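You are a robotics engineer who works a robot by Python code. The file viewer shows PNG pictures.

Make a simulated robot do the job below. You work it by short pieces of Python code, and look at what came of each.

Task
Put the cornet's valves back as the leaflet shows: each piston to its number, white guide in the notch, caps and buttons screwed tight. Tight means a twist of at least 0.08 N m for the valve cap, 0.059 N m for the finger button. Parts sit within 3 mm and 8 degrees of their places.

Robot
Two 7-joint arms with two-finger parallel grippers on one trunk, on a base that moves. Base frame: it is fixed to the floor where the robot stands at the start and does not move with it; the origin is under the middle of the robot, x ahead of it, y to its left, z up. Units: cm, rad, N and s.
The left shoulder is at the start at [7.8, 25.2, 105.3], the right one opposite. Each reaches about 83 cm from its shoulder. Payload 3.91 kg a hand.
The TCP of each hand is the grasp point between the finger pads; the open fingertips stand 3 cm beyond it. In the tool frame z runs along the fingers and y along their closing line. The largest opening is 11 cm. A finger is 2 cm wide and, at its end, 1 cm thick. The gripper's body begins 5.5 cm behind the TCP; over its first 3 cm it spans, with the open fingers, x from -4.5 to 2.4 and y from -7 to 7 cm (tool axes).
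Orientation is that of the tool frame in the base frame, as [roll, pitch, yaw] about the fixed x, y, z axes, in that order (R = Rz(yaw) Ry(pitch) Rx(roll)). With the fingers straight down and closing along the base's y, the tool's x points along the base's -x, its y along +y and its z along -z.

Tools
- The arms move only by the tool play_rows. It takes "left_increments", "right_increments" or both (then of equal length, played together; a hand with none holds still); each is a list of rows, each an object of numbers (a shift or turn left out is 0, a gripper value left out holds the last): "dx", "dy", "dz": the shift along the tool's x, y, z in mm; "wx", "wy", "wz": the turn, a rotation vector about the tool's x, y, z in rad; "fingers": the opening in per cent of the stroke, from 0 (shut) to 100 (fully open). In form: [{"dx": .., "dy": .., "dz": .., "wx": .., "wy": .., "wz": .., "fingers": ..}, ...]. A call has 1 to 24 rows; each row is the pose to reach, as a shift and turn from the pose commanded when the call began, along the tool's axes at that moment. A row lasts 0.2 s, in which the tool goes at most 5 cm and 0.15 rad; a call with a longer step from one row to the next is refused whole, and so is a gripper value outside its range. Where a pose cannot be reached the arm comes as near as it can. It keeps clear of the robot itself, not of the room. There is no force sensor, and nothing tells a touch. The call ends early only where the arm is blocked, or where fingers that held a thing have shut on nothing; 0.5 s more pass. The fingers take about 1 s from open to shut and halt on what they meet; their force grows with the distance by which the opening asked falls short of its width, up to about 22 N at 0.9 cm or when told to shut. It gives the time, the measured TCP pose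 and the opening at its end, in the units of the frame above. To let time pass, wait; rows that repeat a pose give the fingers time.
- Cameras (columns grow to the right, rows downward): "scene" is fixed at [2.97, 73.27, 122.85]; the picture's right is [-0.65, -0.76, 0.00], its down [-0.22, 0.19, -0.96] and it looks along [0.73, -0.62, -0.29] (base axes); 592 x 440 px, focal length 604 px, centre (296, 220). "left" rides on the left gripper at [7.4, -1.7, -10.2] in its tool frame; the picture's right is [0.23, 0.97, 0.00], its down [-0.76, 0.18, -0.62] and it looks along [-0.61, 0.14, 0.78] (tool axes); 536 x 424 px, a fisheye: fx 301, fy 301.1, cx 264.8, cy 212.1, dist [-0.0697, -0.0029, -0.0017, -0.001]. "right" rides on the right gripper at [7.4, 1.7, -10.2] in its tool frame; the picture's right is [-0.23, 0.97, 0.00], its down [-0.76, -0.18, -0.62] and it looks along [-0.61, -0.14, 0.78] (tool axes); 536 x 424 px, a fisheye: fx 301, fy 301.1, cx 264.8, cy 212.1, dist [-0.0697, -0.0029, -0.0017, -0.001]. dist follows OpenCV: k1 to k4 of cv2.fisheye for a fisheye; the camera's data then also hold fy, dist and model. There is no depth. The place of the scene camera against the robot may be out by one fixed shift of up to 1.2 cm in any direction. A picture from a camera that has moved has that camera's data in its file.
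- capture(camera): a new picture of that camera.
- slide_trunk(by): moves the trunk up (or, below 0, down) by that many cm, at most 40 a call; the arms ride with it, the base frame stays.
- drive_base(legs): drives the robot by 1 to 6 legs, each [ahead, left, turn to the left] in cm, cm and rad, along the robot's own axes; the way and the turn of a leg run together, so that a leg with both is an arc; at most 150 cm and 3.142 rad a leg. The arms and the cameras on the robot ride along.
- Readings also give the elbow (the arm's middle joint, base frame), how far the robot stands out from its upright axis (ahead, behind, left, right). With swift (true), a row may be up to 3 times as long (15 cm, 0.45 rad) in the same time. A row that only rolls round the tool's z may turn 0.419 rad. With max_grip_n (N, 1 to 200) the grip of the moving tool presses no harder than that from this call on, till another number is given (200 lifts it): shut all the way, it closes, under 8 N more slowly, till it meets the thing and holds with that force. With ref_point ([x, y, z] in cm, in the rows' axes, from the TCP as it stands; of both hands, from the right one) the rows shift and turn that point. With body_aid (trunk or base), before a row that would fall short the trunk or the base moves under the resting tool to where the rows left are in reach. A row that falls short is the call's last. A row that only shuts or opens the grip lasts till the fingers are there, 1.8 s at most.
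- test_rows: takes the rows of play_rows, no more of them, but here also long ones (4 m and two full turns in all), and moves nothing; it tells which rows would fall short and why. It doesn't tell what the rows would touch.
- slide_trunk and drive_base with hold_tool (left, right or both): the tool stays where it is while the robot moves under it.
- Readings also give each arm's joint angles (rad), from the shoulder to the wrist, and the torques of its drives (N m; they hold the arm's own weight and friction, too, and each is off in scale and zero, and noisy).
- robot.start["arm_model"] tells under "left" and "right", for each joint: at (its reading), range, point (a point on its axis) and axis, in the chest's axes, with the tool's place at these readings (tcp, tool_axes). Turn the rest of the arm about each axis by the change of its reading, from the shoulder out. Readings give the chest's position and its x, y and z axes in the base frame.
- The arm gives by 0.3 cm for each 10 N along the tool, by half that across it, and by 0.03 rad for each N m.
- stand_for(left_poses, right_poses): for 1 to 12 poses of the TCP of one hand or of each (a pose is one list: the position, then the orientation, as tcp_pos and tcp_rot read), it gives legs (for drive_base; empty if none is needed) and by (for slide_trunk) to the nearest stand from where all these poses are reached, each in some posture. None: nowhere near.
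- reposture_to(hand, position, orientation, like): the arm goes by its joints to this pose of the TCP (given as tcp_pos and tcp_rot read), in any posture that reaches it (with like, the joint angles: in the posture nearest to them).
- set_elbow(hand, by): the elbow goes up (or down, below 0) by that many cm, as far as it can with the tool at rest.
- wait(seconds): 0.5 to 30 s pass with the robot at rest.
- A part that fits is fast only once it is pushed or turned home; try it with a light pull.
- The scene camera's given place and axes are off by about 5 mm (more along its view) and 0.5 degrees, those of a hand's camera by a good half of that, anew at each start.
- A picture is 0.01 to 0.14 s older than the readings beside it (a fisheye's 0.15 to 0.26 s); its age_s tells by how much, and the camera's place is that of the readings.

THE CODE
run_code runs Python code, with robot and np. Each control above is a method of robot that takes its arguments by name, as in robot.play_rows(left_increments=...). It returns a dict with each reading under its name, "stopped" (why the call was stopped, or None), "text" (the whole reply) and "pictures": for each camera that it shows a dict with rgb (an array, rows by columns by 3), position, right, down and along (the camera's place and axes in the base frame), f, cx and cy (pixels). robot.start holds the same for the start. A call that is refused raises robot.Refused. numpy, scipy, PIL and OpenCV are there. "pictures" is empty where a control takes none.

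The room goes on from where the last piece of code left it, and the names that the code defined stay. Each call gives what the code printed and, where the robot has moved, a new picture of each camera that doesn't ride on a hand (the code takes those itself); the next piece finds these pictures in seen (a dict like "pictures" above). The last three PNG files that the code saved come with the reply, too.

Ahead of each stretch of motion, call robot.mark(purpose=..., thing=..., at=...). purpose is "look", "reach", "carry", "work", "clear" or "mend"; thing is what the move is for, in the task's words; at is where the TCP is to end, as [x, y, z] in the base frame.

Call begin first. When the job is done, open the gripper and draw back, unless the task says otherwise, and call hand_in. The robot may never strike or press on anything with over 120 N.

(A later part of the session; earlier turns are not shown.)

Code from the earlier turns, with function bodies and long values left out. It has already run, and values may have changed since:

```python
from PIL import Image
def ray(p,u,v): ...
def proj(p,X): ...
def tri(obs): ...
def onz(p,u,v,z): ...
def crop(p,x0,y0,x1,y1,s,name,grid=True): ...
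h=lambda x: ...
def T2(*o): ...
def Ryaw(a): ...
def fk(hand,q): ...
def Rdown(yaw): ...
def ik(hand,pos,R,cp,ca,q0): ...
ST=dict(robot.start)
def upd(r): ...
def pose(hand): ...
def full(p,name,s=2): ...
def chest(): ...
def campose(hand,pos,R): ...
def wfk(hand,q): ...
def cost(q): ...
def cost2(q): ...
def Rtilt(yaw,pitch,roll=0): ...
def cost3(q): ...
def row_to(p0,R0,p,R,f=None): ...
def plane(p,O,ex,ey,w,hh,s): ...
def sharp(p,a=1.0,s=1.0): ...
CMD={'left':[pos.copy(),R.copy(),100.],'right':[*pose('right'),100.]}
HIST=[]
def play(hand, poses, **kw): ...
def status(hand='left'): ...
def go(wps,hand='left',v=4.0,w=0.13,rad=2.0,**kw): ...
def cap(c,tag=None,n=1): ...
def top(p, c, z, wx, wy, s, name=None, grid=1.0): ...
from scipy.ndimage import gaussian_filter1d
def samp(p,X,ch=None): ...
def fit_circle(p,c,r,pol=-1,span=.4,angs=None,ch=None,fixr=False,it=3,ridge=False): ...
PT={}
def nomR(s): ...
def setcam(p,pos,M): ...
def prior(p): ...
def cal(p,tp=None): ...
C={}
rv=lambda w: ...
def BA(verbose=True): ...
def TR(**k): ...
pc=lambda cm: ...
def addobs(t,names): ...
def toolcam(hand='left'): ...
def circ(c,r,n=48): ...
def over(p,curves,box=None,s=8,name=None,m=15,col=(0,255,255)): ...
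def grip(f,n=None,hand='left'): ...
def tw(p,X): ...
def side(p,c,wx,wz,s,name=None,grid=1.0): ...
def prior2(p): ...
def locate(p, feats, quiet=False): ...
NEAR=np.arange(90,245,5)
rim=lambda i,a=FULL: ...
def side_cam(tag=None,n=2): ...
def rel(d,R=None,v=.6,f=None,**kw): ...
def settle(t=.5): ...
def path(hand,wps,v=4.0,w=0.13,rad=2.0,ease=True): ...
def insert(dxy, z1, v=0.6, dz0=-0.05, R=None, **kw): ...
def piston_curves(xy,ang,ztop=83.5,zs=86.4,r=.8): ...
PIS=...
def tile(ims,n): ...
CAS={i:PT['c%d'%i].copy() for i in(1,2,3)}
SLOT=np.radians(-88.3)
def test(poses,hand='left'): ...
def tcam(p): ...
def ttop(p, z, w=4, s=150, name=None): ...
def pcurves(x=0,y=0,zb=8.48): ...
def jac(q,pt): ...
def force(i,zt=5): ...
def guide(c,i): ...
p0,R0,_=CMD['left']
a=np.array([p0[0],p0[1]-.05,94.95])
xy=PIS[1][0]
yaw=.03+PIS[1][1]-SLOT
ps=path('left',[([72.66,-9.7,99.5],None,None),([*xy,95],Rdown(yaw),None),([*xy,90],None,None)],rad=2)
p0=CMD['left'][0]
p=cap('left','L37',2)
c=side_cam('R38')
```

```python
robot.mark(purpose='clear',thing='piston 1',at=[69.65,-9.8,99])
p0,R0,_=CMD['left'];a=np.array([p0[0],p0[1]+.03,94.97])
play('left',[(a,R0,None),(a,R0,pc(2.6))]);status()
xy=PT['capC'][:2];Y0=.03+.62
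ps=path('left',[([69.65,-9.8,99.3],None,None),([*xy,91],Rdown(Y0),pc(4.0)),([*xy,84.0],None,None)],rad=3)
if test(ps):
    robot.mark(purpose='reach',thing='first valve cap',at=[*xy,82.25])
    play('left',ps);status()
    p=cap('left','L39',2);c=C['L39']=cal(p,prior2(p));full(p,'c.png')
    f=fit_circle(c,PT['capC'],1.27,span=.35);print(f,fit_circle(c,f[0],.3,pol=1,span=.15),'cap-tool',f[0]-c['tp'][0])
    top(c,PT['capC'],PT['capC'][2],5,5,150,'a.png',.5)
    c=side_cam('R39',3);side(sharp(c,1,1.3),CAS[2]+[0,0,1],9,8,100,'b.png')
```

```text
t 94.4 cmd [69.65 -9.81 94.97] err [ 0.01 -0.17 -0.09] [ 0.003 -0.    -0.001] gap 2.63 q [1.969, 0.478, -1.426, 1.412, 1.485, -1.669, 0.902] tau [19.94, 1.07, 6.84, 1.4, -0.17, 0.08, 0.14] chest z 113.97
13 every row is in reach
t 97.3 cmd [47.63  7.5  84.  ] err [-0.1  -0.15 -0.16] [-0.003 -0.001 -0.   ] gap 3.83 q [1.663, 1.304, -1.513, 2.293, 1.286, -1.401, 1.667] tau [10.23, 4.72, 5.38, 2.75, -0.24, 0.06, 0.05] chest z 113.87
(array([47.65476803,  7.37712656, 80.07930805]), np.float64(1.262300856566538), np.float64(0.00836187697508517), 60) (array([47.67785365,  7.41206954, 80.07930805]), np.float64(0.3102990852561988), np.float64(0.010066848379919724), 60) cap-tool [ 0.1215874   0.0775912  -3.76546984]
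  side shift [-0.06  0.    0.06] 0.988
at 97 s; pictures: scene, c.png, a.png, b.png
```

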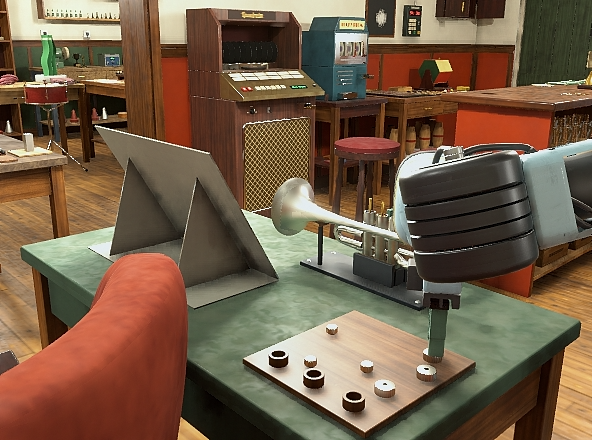

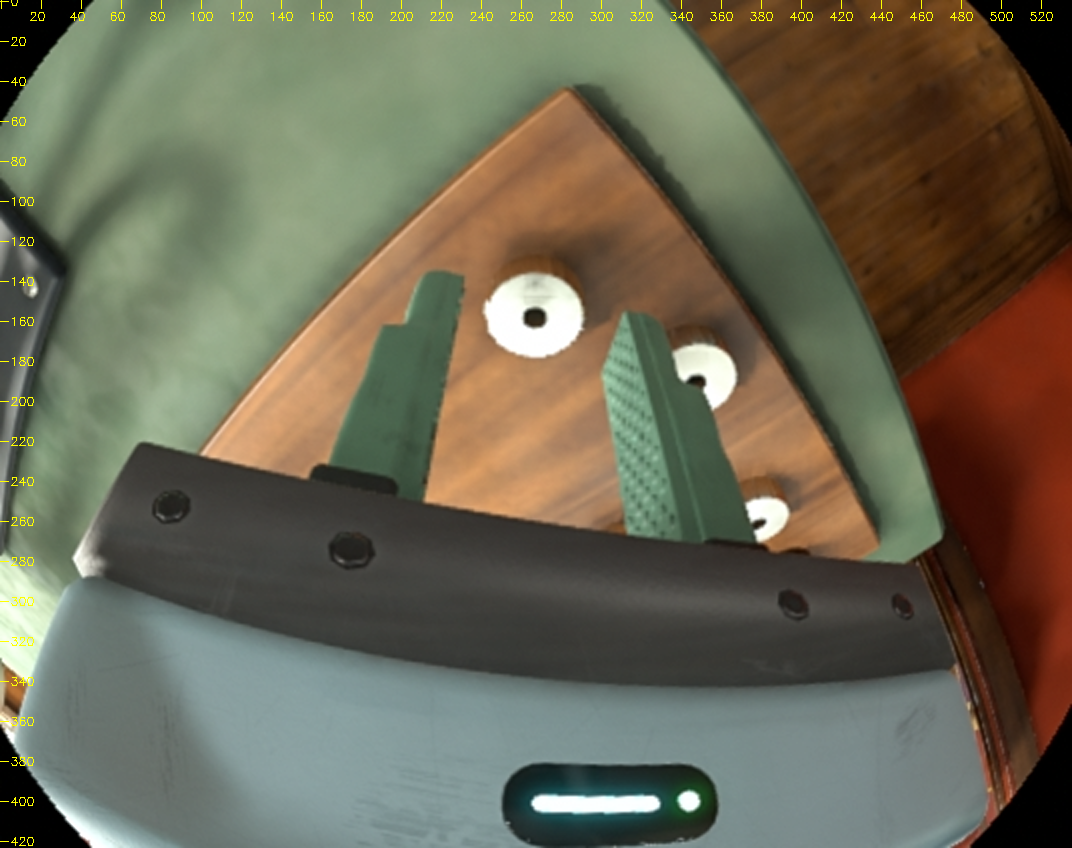

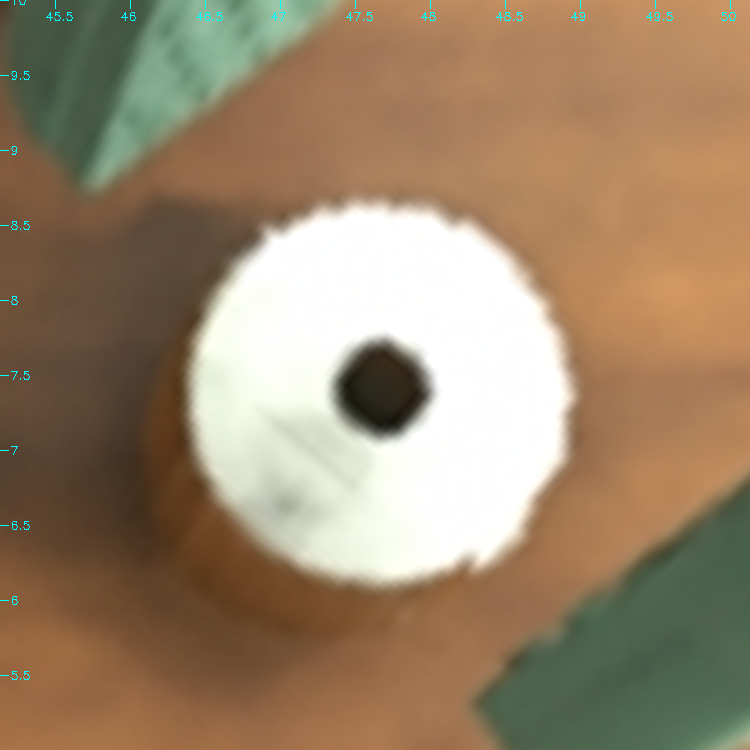

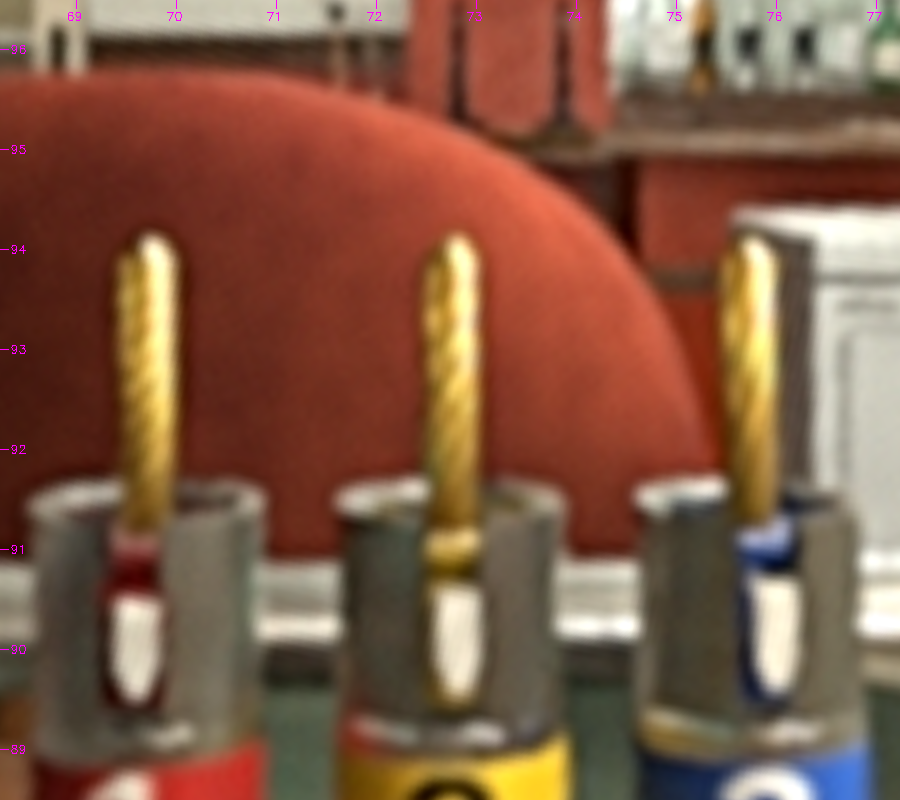

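```python
rel([.11,.07,82.4-84],v=1.0)
grip(0,22)
p=cap('left','L40',2);c=C['L40']=cal(p,prior2(p));print(c['tp'][0])
f=fit_circle(c,[*c['tp'][0][:2],80.08],.31,pol=1,span=.2);HELD=c['tp'][1].T@(f[0]-c['tp'][0]);print('hole in tool',HELD,f[1:])
ttop(p,HELD[2],5,150,'a.png');
```

```text
t 98.3 cmd [47.74  7.57 82.4 ] err [-0.1  -0.01 -0.07] [-0.003 -0.001 -0.   ] gap 3.83 q [1.632, 1.295, -1.529, 2.267, 1.251, -1.37, 1.656] tau [10.09, 4.74, 6.1, 3.05, -0.24, 0.05, 0.06] chest z 113.87
t 99.0 cmd [47.74  7.57 82.4 ] err [ 0.04 -0.06 -0.11] [-0.002 -0.    -0.   ] gap 2.6 q [1.67, 1.292, -1.573, 2.264, 1.255, -1.36, 1.662] tau [9.74, 4.64, 5.63, 2.68, -0.17, 0.06, 0.08] chest z 113.99
[47.84040668  7.44894349 82.32405192]
hole in tool [-0.00301503  0.01191969  2.24404464] (np.float64(0.31895953598208615), np.float64(0.006989900575101543), 60)
at 99 s; pictures: scene, a.png
```

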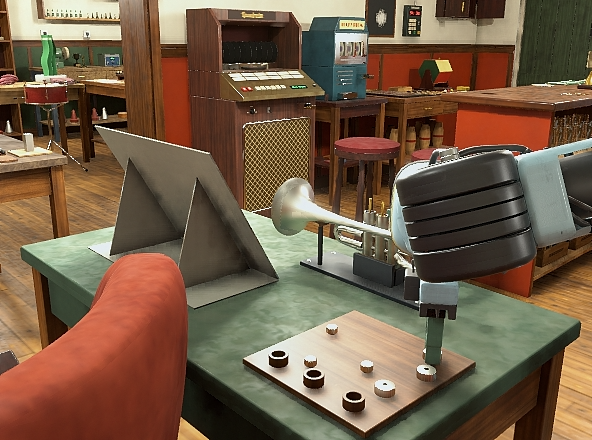

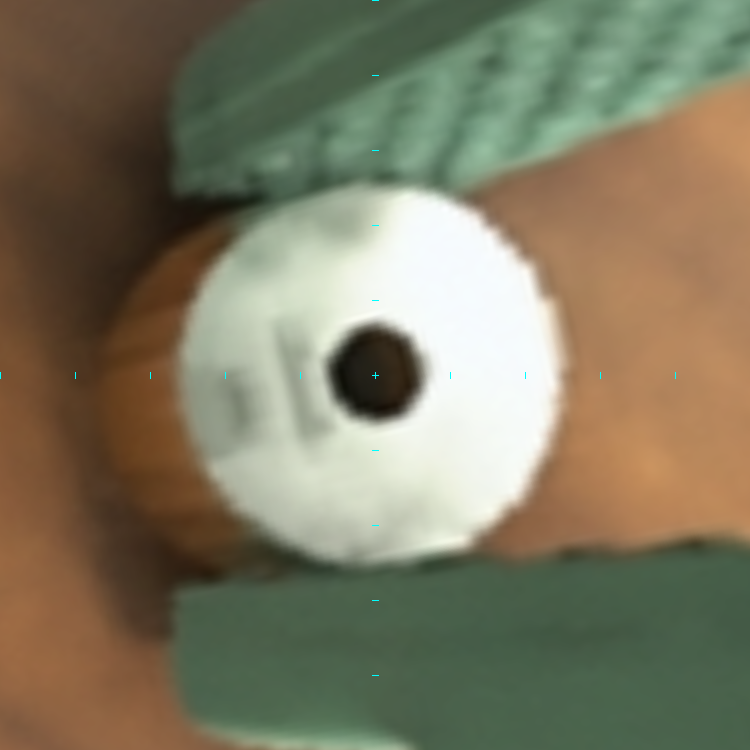

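```python
robot.mark(purpose='carry',thing='valve cap onto casing 3',at=[75.74,-9.67,94.3])
p0=CMD['left'][0]
go([(p0+[0,0,6],None,None),(p0+[8,-4,15],None,None),([74.8,-8,100.5],None,None),([75.7,-9.62,97.7],None,None)],rad=3)
A1=np.arange(100,245,5)
p=cap('left','L41',2);c=C['L41']=locate(p,[rim(1),rim(2),rim(3,A1)])
def held_hole(p,z):
    f=fit_circle(tcam(p),[0,0,z],.32,pol=1,span=.2);print('  hole in tool',f[0].round(3),round(f[1],3));return f[0]
HELD=held_hole(p,HELD[2]);print('hole',(tw(c,HELD)-CAS[3]).round(2))
over(c,[circ(CAS[i],1.115) for i in(1,2,3)]+[circ(CAS[i]+[0,0,2.6],.15,12) for i in(1,2,3)]+[tw(c,circ(HELD,1.27))],s=7,m=10,name='a.png')
side(sharp(side_cam('R41'),1,1.3),CAS[3]+[-1,0,1.5],8,8,100,'b.png');
```

```text
t 102.1 cmd [75.7  -9.62 97.7 ] err [ 0.03 -0.16  0.01] [-0.002 -0.    -0.   ] gap 2.6 q [2.04, 0.326, -1.421, 1.038, 1.491, -1.693, 1.361] tau [22.69, 1.1, 5.6, 1.35, -0.24, 0.05, 0.05] chest z 113.97
  feat [69.7 -9.8 91.5] (array([ 0.083, -0.026]), np.float64(0.021), 49, 60)
  feat [72.7 -9.8 91.5] (array([ 0.085, -0.033]), np.float64(0.022), 54, 60)
  feat [75.7 -9.7 91.5] (array([ 0.086, -0.038]), np.float64(0.012), 25, 29)
  tool at [75.703 -9.727 97.69 ] minus cmd [ 0.003 -0.107 -0.01 ] minus reading [-0.084  0.033 -0.002] rot vs cmd [-0.0019  0.0003  0.001 ]
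  hole in tool [-0.003  0.015  2.244] 0.323
hole [-0.05 -0.04  3.96]
  side shift [-0.06  0.    0.06] 0.987
at 102 s; pictures: scene, a.png, b.png
```

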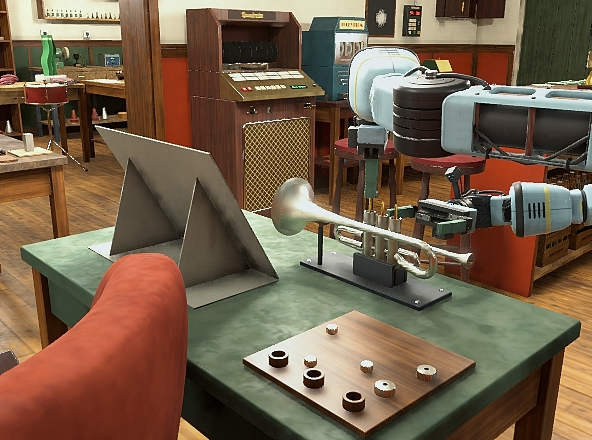

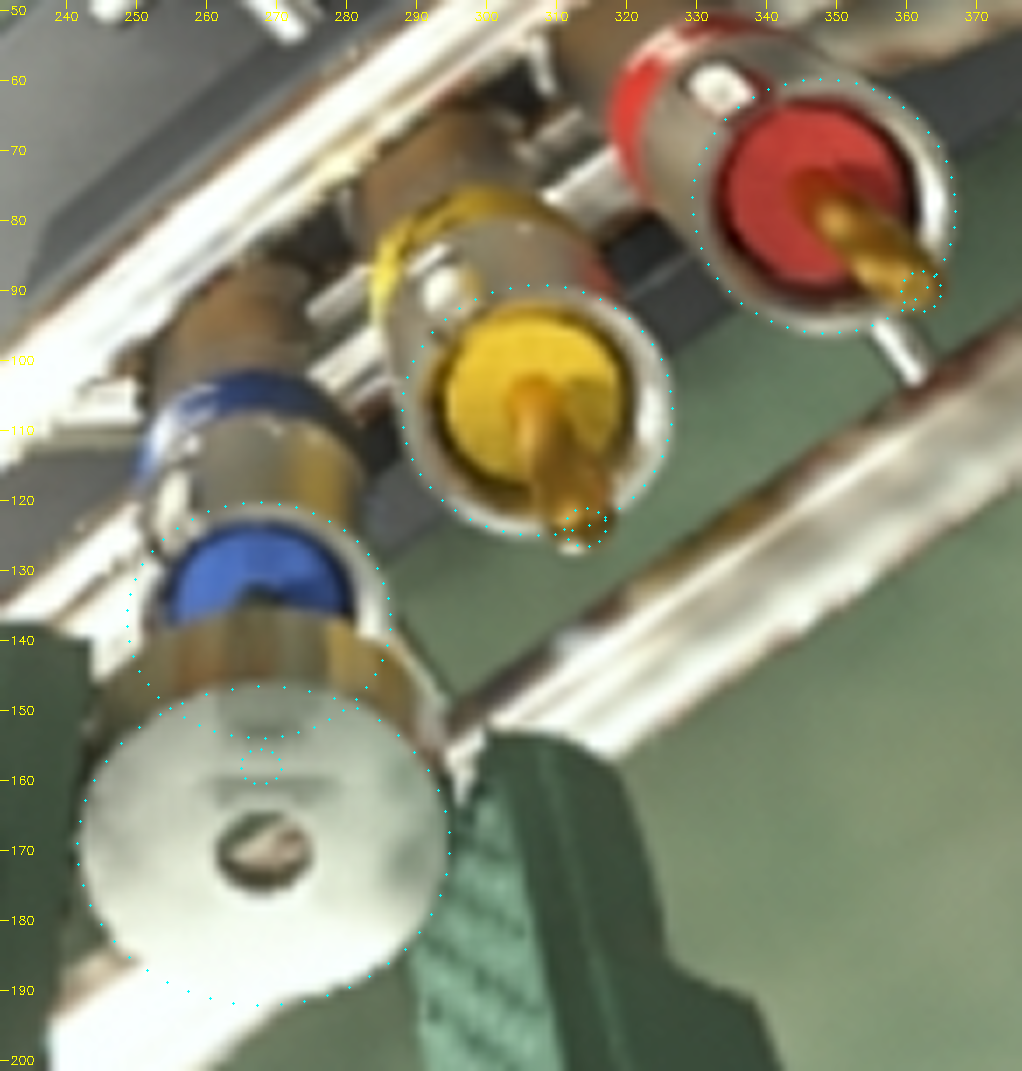

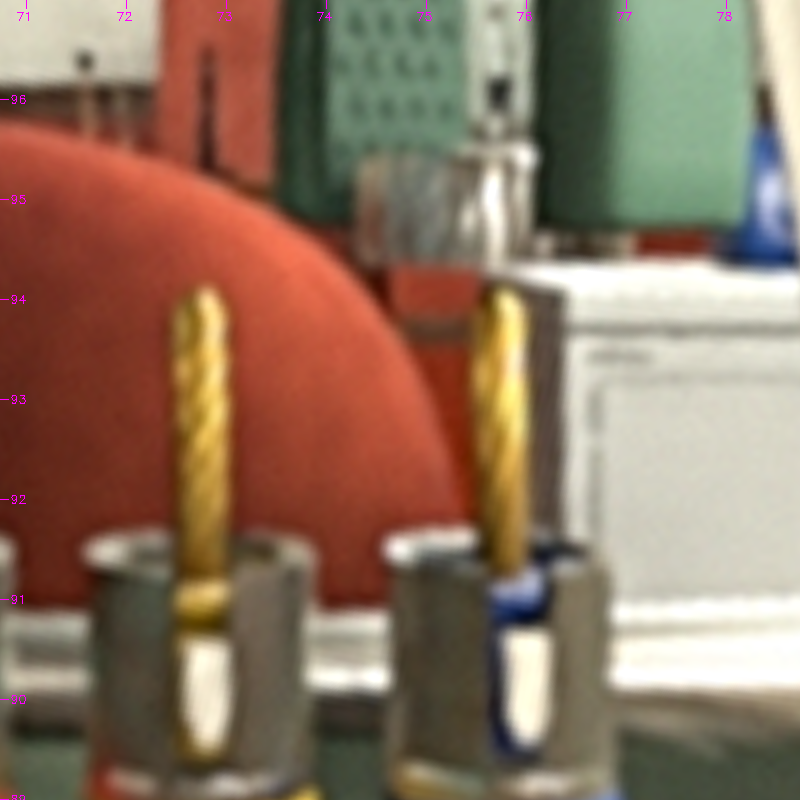

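```python
insert([.06,.04],95.1,v=.45,dz0=-.25);force(3,3)
p=cap('left','L42',2);c=C['L42']=locate(p,[rim(1),rim(2)])
HELD=held_hole(p,HELD[2]) if False else HELD;print('hole',(tw(c,HELD)-CAS[3]).round(2))
over(c,[circ(CAS[i],1.115) for i in(1,2)]+[tw(c,circ(HELD,1.27))],s=6,m=10,name='a.png')
side(sharp(side_cam('R42'),1,1.3),CAS[3]+[-1,0,1.5],8,8,100,'b.png');
```

```text
t 103.9 cmd [75.76 -9.58 95.1 ] err [ 0.19 -0.11 -0.14] [-0.003 -0.001 -0.   ] gap 2.6 q [1.998, 0.333, -1.426, 1.047, 1.466, -1.656, 1.361] tau [22.32, 1.74, 5.79, 2.44, -0.23, 0.09, 0.05] chest z 113.97
  force on hand [ 0.   0.1 -0.2] twist -0.05
  feat [69.7 -9.8 91.5] (array([ 0.136, -0.063]), np.float64(0.008), 55, 60)
  feat [72.7 -9.8 91.5] (array([ 0.111, -0.074]), np.float64(0.008), 45, 60)
  tool at [75.768 -9.554 95.064] minus cmd [ 0.008  0.026 -0.036] minus reading [-0.122  0.052  0.041] rot vs cmd [-0.0025  0.0008  0.0009]
hole [0.02 0.13 1.33]
  side shift [-0.07  0.    0.07] 0.987
at 104 s; pictures: scene, a.png, b.png
```

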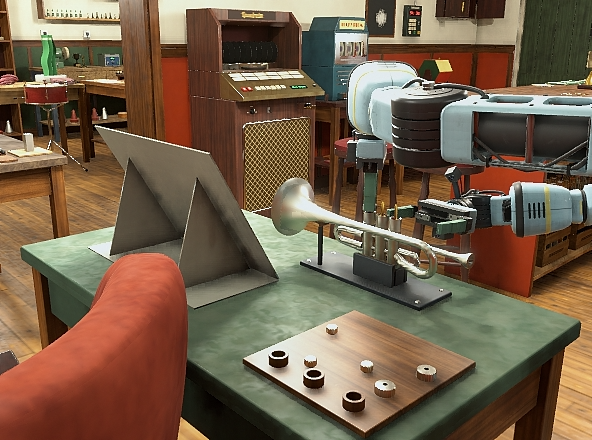

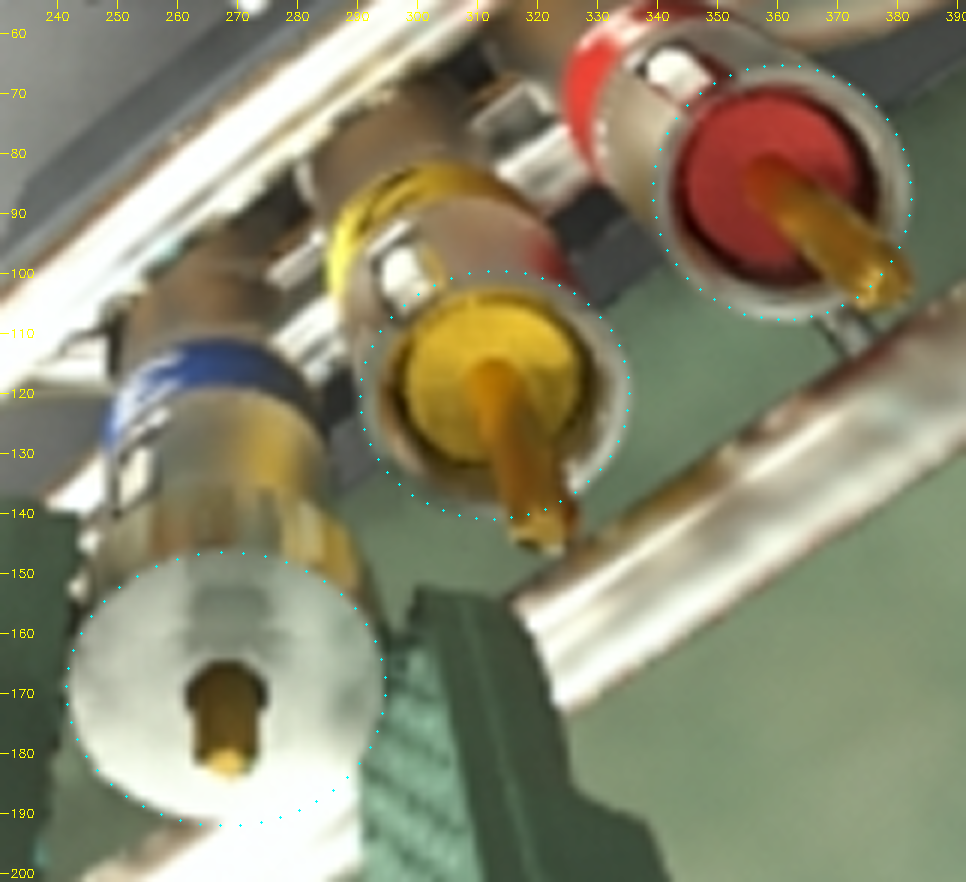

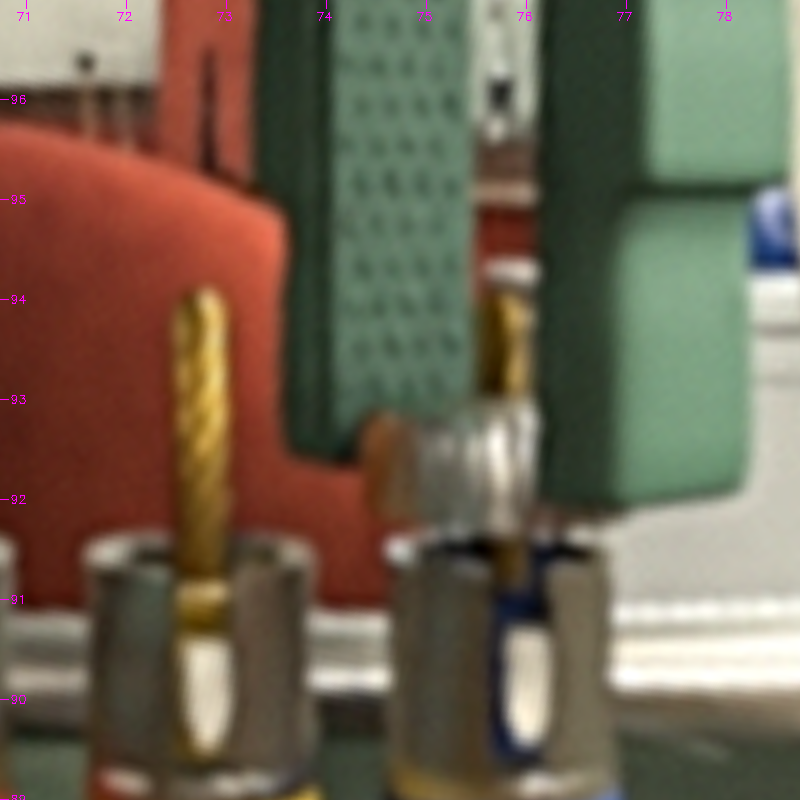

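```python
insert([0,-.07],94.15,v=.3,dz0=-.1);force(3,3)
p=cap('left','L43',2);c=C['L43']=locate(p,[rim(1),rim(2)]);print('hole',(tw(c,HELD)-CAS[3]).round(2))
over(c,[circ(CAS[i],1.115) for i in(1,2)]+[tw(c,circ(HELD,1.27))],s=6,m=10,name='a.png')
side(sharp(side_cam('R43'),1,1.3),CAS[3]+[-1,0,1.5],8,8,100,'b.png');
```

```text
t 105.3 cmd [75.76 -9.65 94.15] err [0.11 0.09 0.32] [-0.002 -0.    -0.   ] gap 2.6 q [1.997, 0.33, -1.456, 1.038, 1.482, -1.634, 1.36] tau [20.23, 0.41, 5.26, 1.24, -0.16, 0.49, 0.05] chest z 114.03
  force on hand [-1.4  1.4  3.7] twist -0.05
  feat [69.7 -9.8 91.5] (array([0.038, 0.081]), np.float64(0.02), 47, 60)
  feat [72.7 -9.8 91.5] (array([0.039, 0.076]), np.float64(0.024), 48, 60)
  tool at [75.784 -9.69  94.47 ] minus cmd [ 0.024 -0.04   0.32 ] minus reading [-0.039 -0.075 -0.005] rot vs cmd [-0.0012  0.0005  0.0003]
hole [ 0.03 -0.    0.74]
  side shift [-0.03  0.    0.04] 0.987
at 105 s; pictures: scene, a.png, b.png
```

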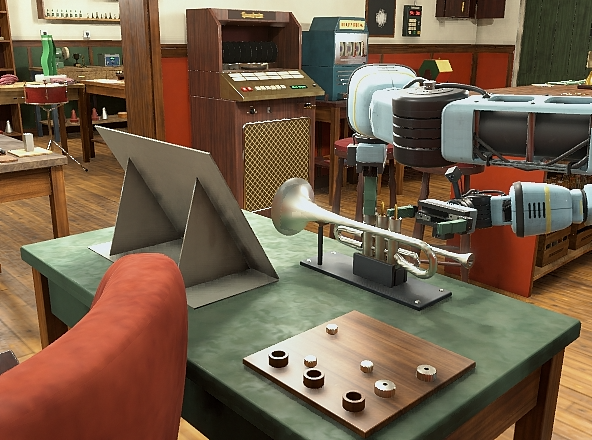

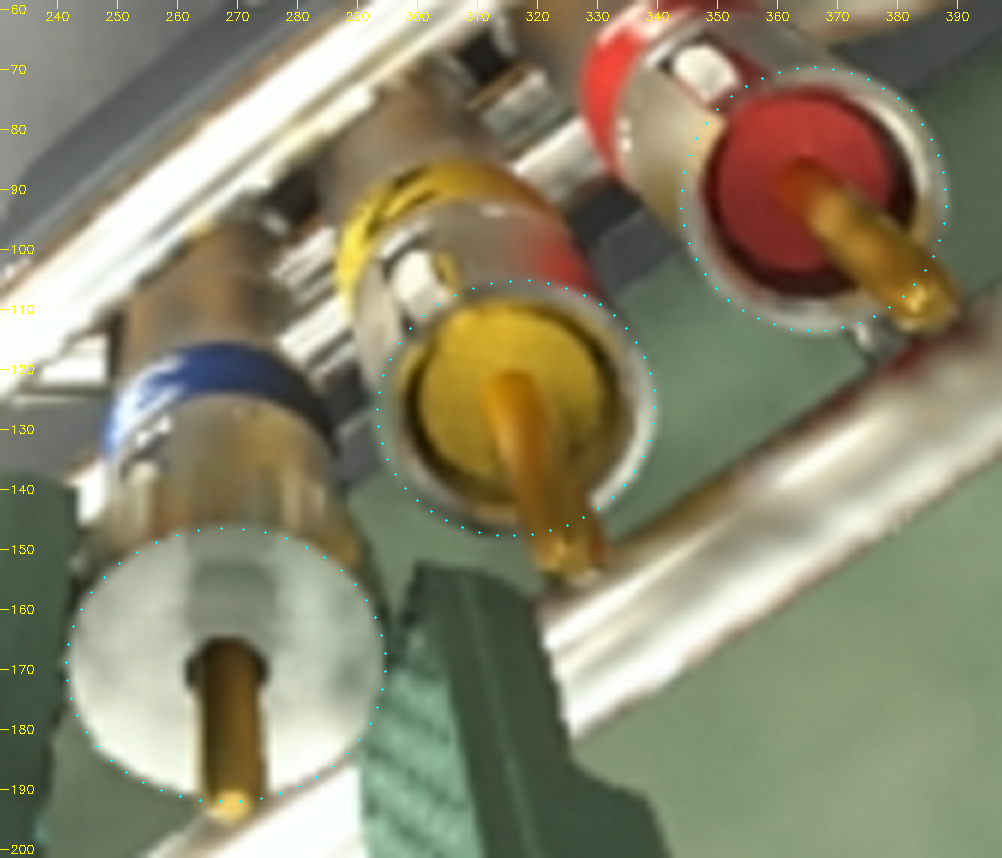

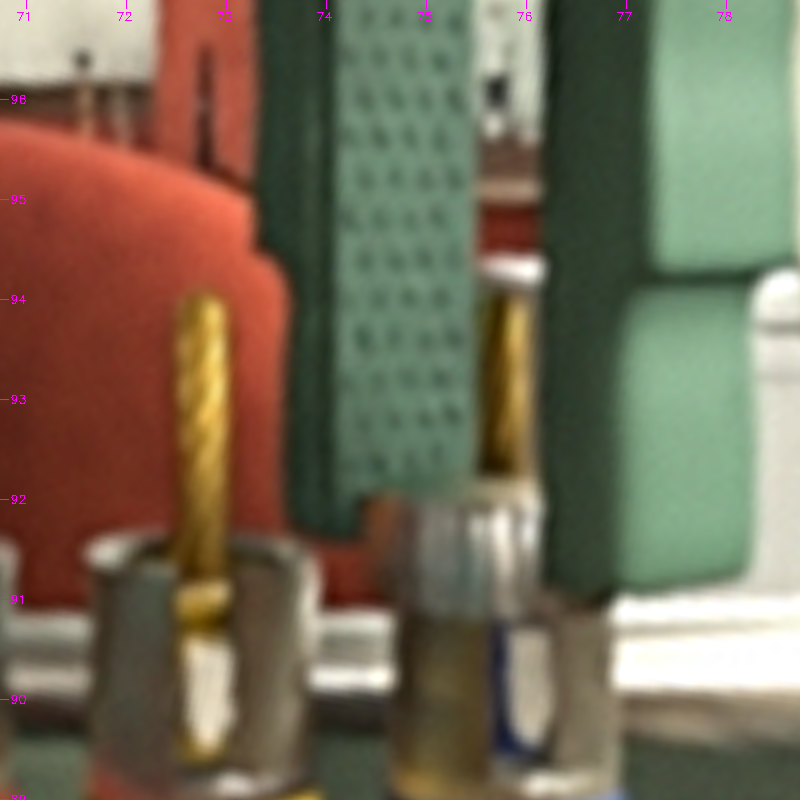

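```python
Y1=.03-.62
def yawof(R): return np.arctan2(-R[1,0],-R[0,0])
def turn_rows(y0,y1,p0,p1=None,step=.33,f=None):
    p1=p0 if p1 is None else p1;n=int(np.ceil(abs(y1-y0)/step))
    return [(p0+(p1-p0)*s,Rdown(y0+(y1-y0)*s),f) for s in np.arange(1,n+1)/n]
def sview(tag,i,z=1.0,s=130,w=4.6,hh=4.6): return side(sharp(C[tag] if tag in C else side_cam(tag),1,1.3),CAS[i]+[0,0,z],w,hh,s,None,.5)
robot.mark(purpose='work',thing='screw valve cap 3 tight',at=[75.76,-9.65,94.3])
play('left',turn_rows(Y0,Y1,CMD['left'][0],step=.25));status();force(3,3)
p=cap('left','L44',2);c=C['L44']=locate(p,[rim(1),rim(2)]);print('hole',(tw(c,HELD)-CAS[3]).round(2))
over(c,[circ(CAS[i],1.115) for i in(1,2)]+[tw(c,circ(HELD,1.27))],s=6,m=10,name='a.png')
Image.fromarray(tile([sview('R43',3,.5,w=6),sview('R44',3,.5,w=6)],2)).save('b.png')
```

```text
t 106.7 cmd [75.76 -9.65 94.15] err [0.1  0.08 0.31] [ 0.003 -0.002  0.006] gap 2.6 q [2.002, 0.333, -1.457, 1.047, 1.482, -1.632, 0.127] tau [19.73, 1.57, 4.91, 1.91, -0.22, 0.04, 0.06] chest z 113.83
  force on hand [0.1 0.  3.7] twist -0.04
  feat [69.7 -9.8 91.5] (array([0.07 , 0.341]), np.float64(0.013), 55, 60)
  feat [72.7 -9.8 91.5] (array([0.092, 0.217]), np.float64(0.015), 44, 60)
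  tool at [75.757 -9.874 94.422] minus cmd [-0.003 -0.224  0.272] minus reading [-0.074 -0.259 -0.02 ] rot vs cmd [ 0.0025 -0.0007  0.0114]
hole [ 0.03 -0.18  0.69]
  side shift [-0.06  0.    0.04] 0.983
at 107 s; pictures: scene, a.png, b.png
```

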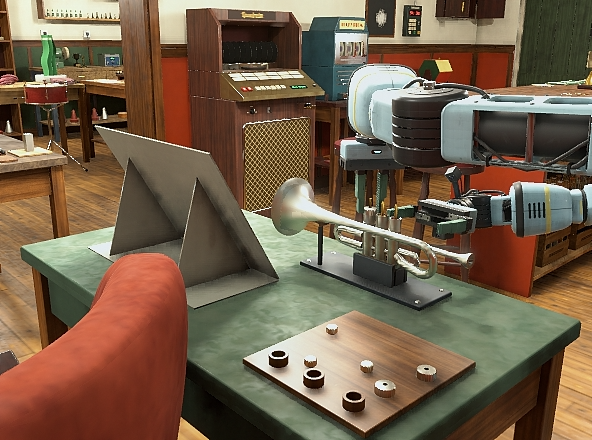

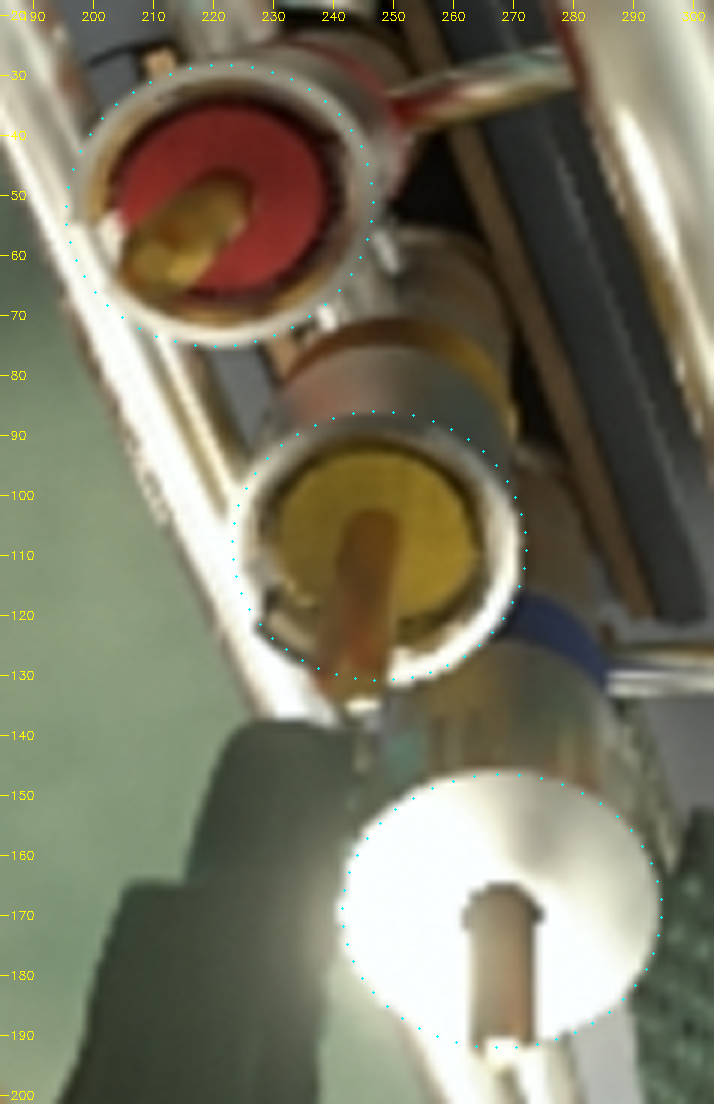

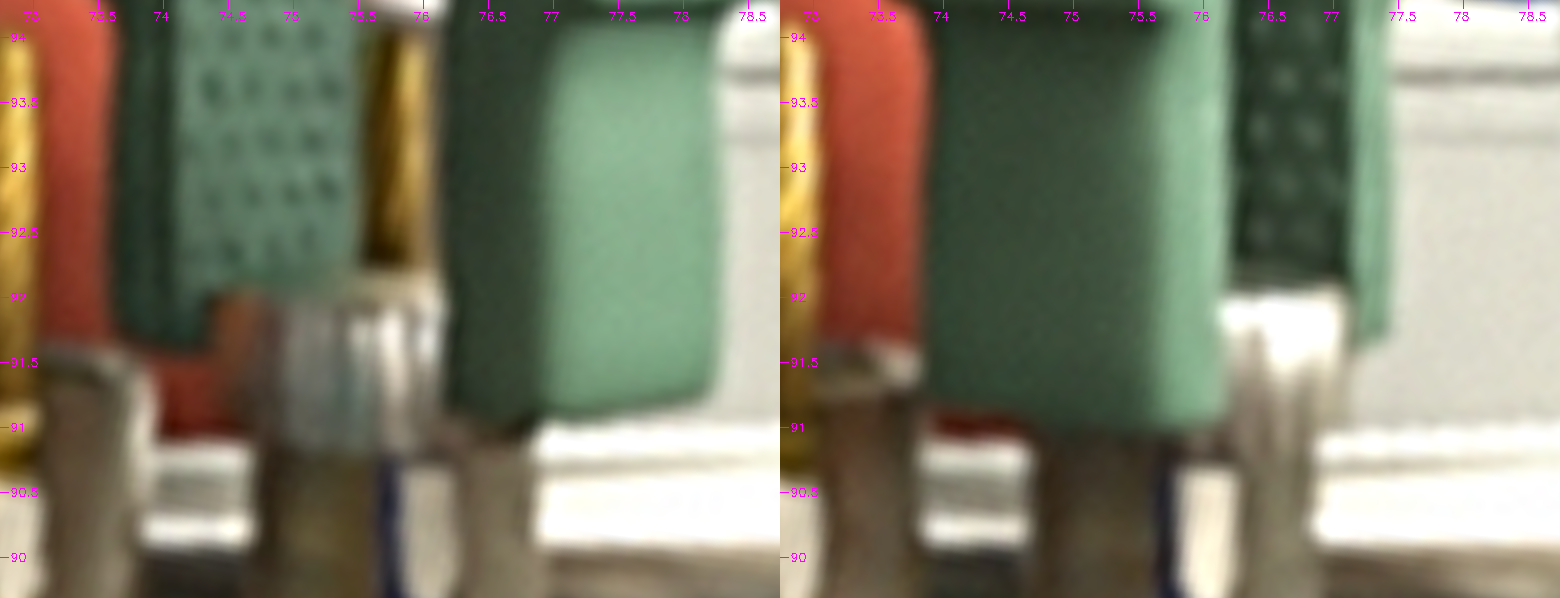

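```python
def cap_z(c,i,xs=(-1.05,-.35),zr=(90.3,92.8)):
    zs=np.arange(*zr,.01);a=np.linspace(*xs,15);X,Z=np.meshgrid(a,zs)
    v,_=samp(c,np.stack([CAS[i][0]+X,CAS[i][1]-np.sqrt(1.28**2-X**2),Z],-1),lambda im:im.mean(2));return zs,v.mean(1)
def stroke(y0,y1,gap,p=None,n=22,step=.34):
    p0,R0,_=CMD['left'];p=p0 if p is None else np.array(p,float);rows=[]
    if np.linalg.norm(p-p0)>1e-6: rows.append((p,R0,None))
    rows+=[(p,R0,pc(gap))]+turn_rows(yawof(R0),y0,p,step=.415)+[(p,Rdown(y0),0)]+turn_rows(y0,y1,p,step=step)
    r=play('left',rows,max_grip_n=n);status();return r
YA,YB=.03+.67,.03-.67
stroke(YA,YB,3.3,[75.72,-9.66,94.25]);force(3,3);side_cam('R45')
stroke(YA,YB,3.3);force(3,3);side_cam('R46')
Image.fromarray(tile([sview(t,3,.3,w=4,hh=3.5) for t in('R44','R45','R46')],3)).save('b.png')
```

```text
t 110.2 cmd [75.72 -9.66 94.25] err [-0.01 -0.02 -0.01] [ 0.002 -0.002  0.   ] gap 2.59 q [2.005, 0.337, -1.47, 1.052, 1.491, -1.623, 0.075] tau [21.78, 0.91, 5.69, 1.24, -0.19, -0.06, 0.04] chest z 113.82
  force on hand [ 0.5 -0.2  0.4] twist -0.06
  side shift [-0.09  0.    0.05] 0.985
t 113.5 cmd [75.72 -9.66 94.25] err [ 0.01 -0.04  0.03] [ 0.    -0.003 -0.001] gap 2.6 q [2.0, 0.335, -1.471, 1.049, 1.489, -1.621, 0.077] tau [22.05, 1.24, 5.81, 2.06, -0.08, 0.13, 0.06] chest z 114.06
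  force on hand [0.2 0.7 0.2] twist -0.04
  side shift [-0.07  0.    0.04] 0.986
at 113 s; pictures: scene, b.png
```

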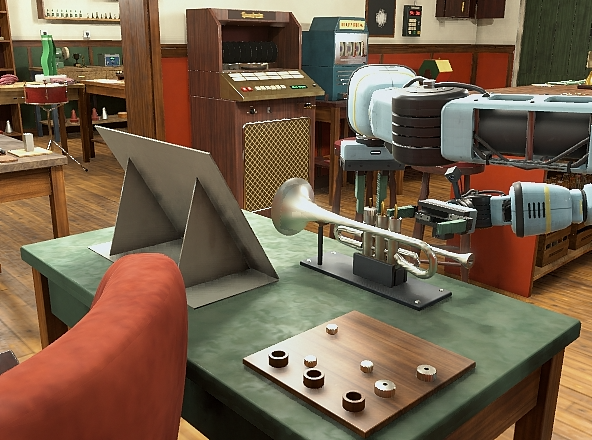

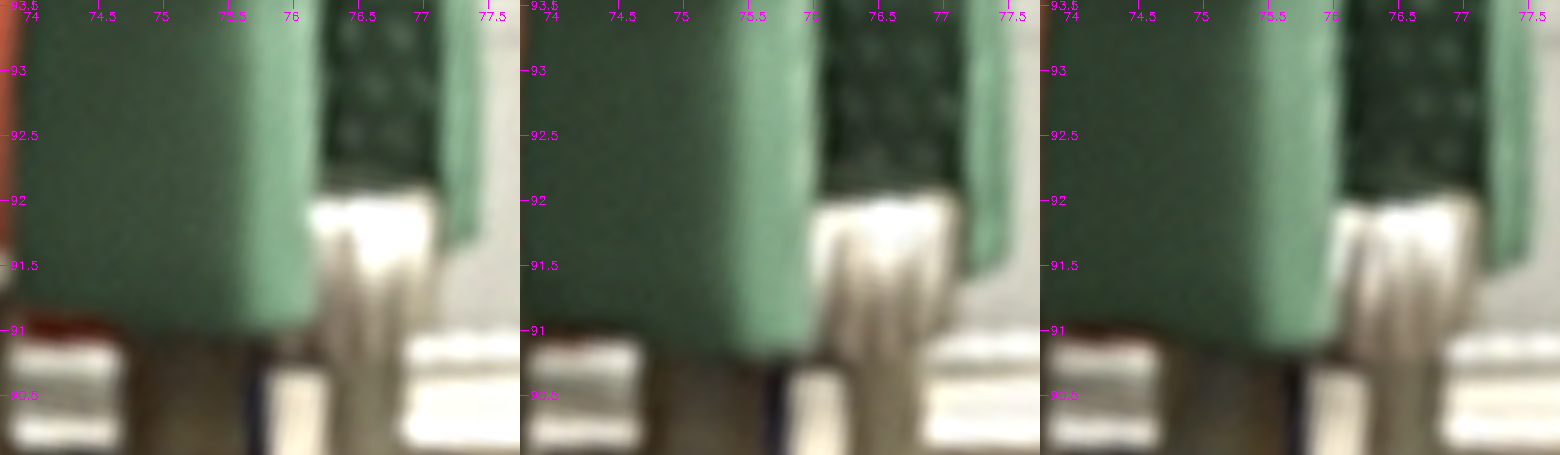

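```python
def edge_z(c,i,xs,zr,pol,r=1.28):
    zs=np.arange(*zr,.005);a=np.linspace(*xs,15);X,Z=np.meshgrid(a,zs)
    v,_=samp(c,np.stack([CAS[i][0]+X,CAS[i][1]-np.sqrt(r**2-X**2),Z],-1),lambda im:im.mean(2));g=pol*gaussian_filter1d(v.mean(1),6,order=1,mode='nearest');return round(zs[g.argmax()],3)
print([edge_z(C[t],3,(.45,.95),(91.6,92.7),-1) for t in('R44','R45','R46')])
print(robot.mark(purpose='work',thing='screw valve cap 3 tight',at=[75.72,-9.66,94.25]))
stroke(YA,YB,3.3);force(3,3);side_cam('R47');print(edge_z(C['R47'],3,(.45,.95),(91.6,92.7),-1))
Image.fromarray(tile([sview(t,3,.3,w=4,hh=3.5) for t in('R44','R46','R47')],3)).save('b.png')
print(np.mean([h_[5]['left_joint torques'][6] for h_ in HIST[:-5]]),np.std([h_[5]['left_joint torques'][6] for h_ in HIST[:-5]]))
```

```text
[np.float64(92.18), np.float64(92.17), np.float64(92.14)]
{'pictures': {}}
t 116.8 cmd [75.72 -9.66 94.25] err [-0.01 -0.02  0.  ] [-0.002 -0.001 -0.002] gap 2.61 q [1.998, 0.337, -1.459, 1.051, 1.482, -1.63, 0.073] tau [22.28, 1.04, 5.74, 1.65, -0.14, -0.05, 0.09] chest z 113.89
  force on hand [ 0.6 -0.  -0.2] twist -0.01
  side shift [-0.07  0.    0.06] 0.983
92.115
0.0863265306122449 0.043691585027886816
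at 117 s; pictures: scene, b.png
```

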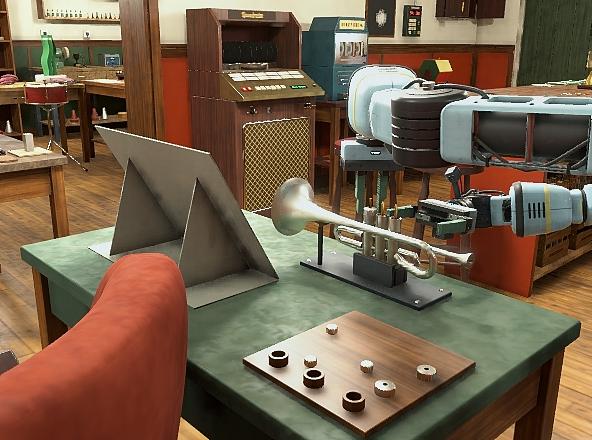

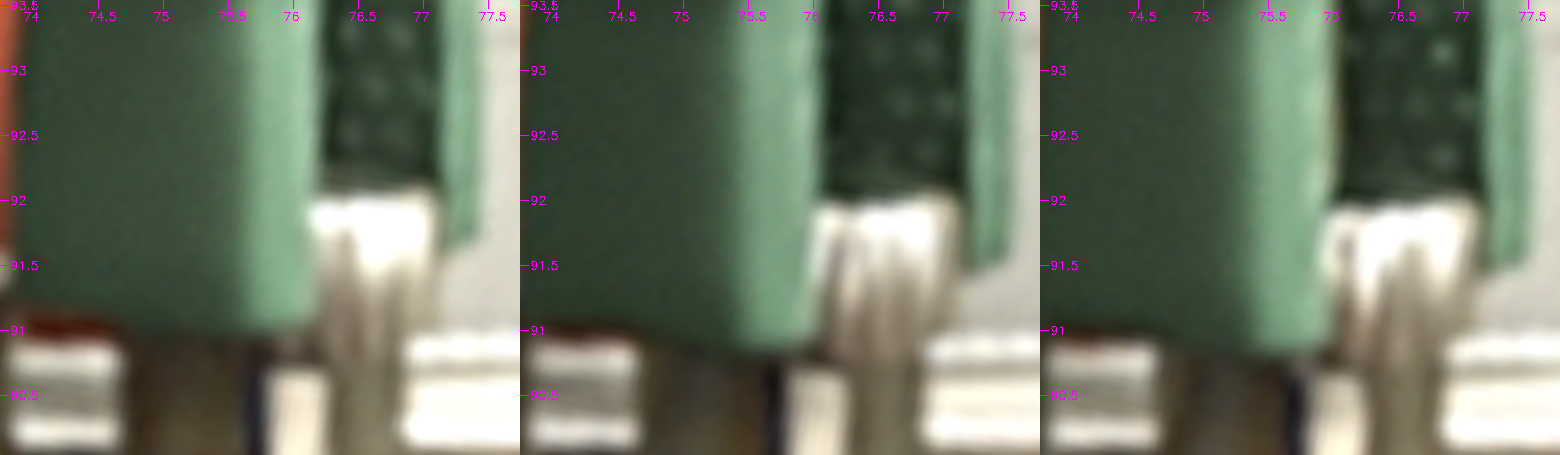

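```python
T7=.085
def twist(): return T7-ST['left_joint torques'][6]
k=48
for j in range(4):
    stroke(YA,YB,3.3);force(3,3);t='R%d'%k;k+=1;side_cam(t);print('stroke',j+5,'twist',round(twist(),2),'top',edge_z(C[t],3,(.45,.95),(91.6,92.7),-1))
    if twist()>.1 or ST['stopped']: break
Image.fromarray(tile([sview(t_,3,.3,w=4,hh=3.5) for t_ in('R44','R47',t)],3)).save('b.png')
```

```text
t 120.1 cmd [75.72 -9.66 94.25] err [-0.02 -0.03  0.03] [ 0.001 -0.006 -0.004] gap 2.55 q [1.998, 0.339, -1.47, 1.056, 1.485, -1.62, 0.075] tau [21.27, 0.36, 5.83, 2.22, 0.28, -0.08, 0.04] chest z 114.02
  force on hand [2.  1.3 0.6] twist -0.06
  side shift [-0.07  0.    0.05] 0.983
stroke 5 twist 0.05 top 92.105
t 123.4 cmd [75.72 -9.66 94.25] err [-0.03  0.    0.09] [ 0.002  0.004 -0.008] gap 2.66 q [1.99, 0.33, -1.452, 1.042, 1.473, -1.634, 0.061] tau [23.76, 0.56, 6.82, 1.62, -0.29, 0.45, 0.07] chest z 114.04
  force on hand [-1.6  1.  -2.3] twist -0.03
  side shift [-0.06  0.    0.06] 0.981
stroke 6 twist 0.01 top 92.095
t 126.6 cmd [75.72 -9.66 94.25] err [-0.01  0.05  0.02] [ 0.004  0.004 -0.001] gap 2.59 q [1.995, 0.33, -1.466, 1.037, 1.485, -1.628, 0.068] tau [22.65, 0.24, 6.46, 1.42, -0.28, 0.57, 0.05] chest z 114.06
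  force on hand [-2.   1.4 -0.4] twist -0.05
  side shift [-0.05  0.    0.06] 0.985
stroke 7 twist 0.04 top 92.07
t 130.0 cmd [75.72 -9.66 94.25] err [-0.05  0.07  0.05] [ 0.003  0.    -0.001] gap 2.61 q [1.998, 0.335, -1.459, 1.051, 1.478, -1.632, 0.073] tau [22.41, 0.83, 6.43, 1.9, -0.3, 0.67, 0.06] chest z 113.98
  force on hand [-2.3  1.6  0. ] twist -0.04
  side shift [-0.06  0.    0.04] 0.985
stroke 8 twist 0.03 top 92.045
at 130 s; pictures: scene, b.png
```

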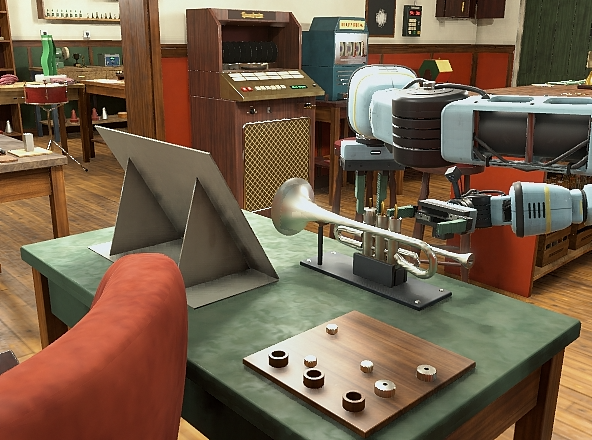

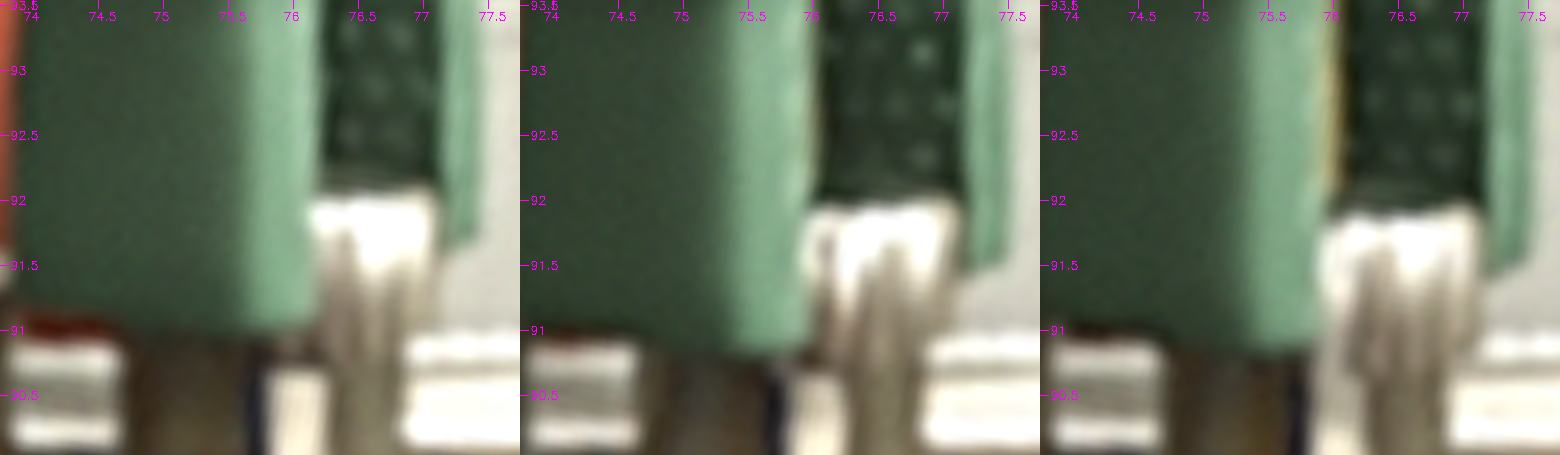

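```python
for j in range(3):
    stroke(YA,YB,3.3,[75.68,-9.63,94.2]);force(3,3);t='R%d'%k;k+=1;side_cam(t);print('stroke',j+9,'twist',round(twist(),2),'top',edge_z(C[t],3,(.45,.95),(91.5,92.7),-1))
    if twist()>.1 or ST['stopped']: break
Image.fromarray(tile([sview('R%d'%t_,3,.3,w=3.6,hh=3.5,s=110) for t_ in range(k-4,k)],4)).save('b.png')
```

```text
t 133.5 cmd [75.68 -9.63 94.2 ] err [-0.06  0.13 -0.09] [ 0.001 -0.002 -0.005] gap 2.57 q [2.005, 0.34, -1.484, 1.056, 1.501, -1.613, 0.072] tau [22.89, 1.31, 6.8, 1.89, -0.21, 0.06, 0.07] chest z 114.07
  force on hand [ 0.1  0.2 -2.1] twist -0.03
  side shift [-0.09  0.    0.01] 0.985
stroke 9 twist 0.01 top 92.03
t 136.9 cmd [75.68 -9.63 94.2 ] err [-0.06  0.13 -0.07] [ 0.003 -0.001 -0.005] gap 2.63 q [2.012, 0.34, -1.487, 1.058, 1.503, -1.616, 0.073] tau [21.48, 0.34, 6.41, 2.69, 0.24, 0.07, 0.05] chest z 113.86
  force on hand [ 1.4  1.8 -0.2] twist -0.05
  side shift [-0.06  0.    0.12] 0.985
stroke 10 twist 0.04 top 92.035
t 140.2 cmd [75.68 -9.63 94.2 ] err [-0.01  0.09 -0.08] [ 0.001 -0.002 -0.001] gap 2.63 q [1.993, 0.335, -1.457, 1.051, 1.477, -1.627, 0.073] tau [21.89, 1.09, 5.74, 1.51, -0.27, -0.02, 0.04] chest z 114.0
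  force on hand [ 0.2 -0.3  0.3] twist -0.06
  side shift [-0.07  0.    0.07] 0.982
stroke 11 twist 0.05 top 92.01
at 140 s; pictures: scene, b.png
```

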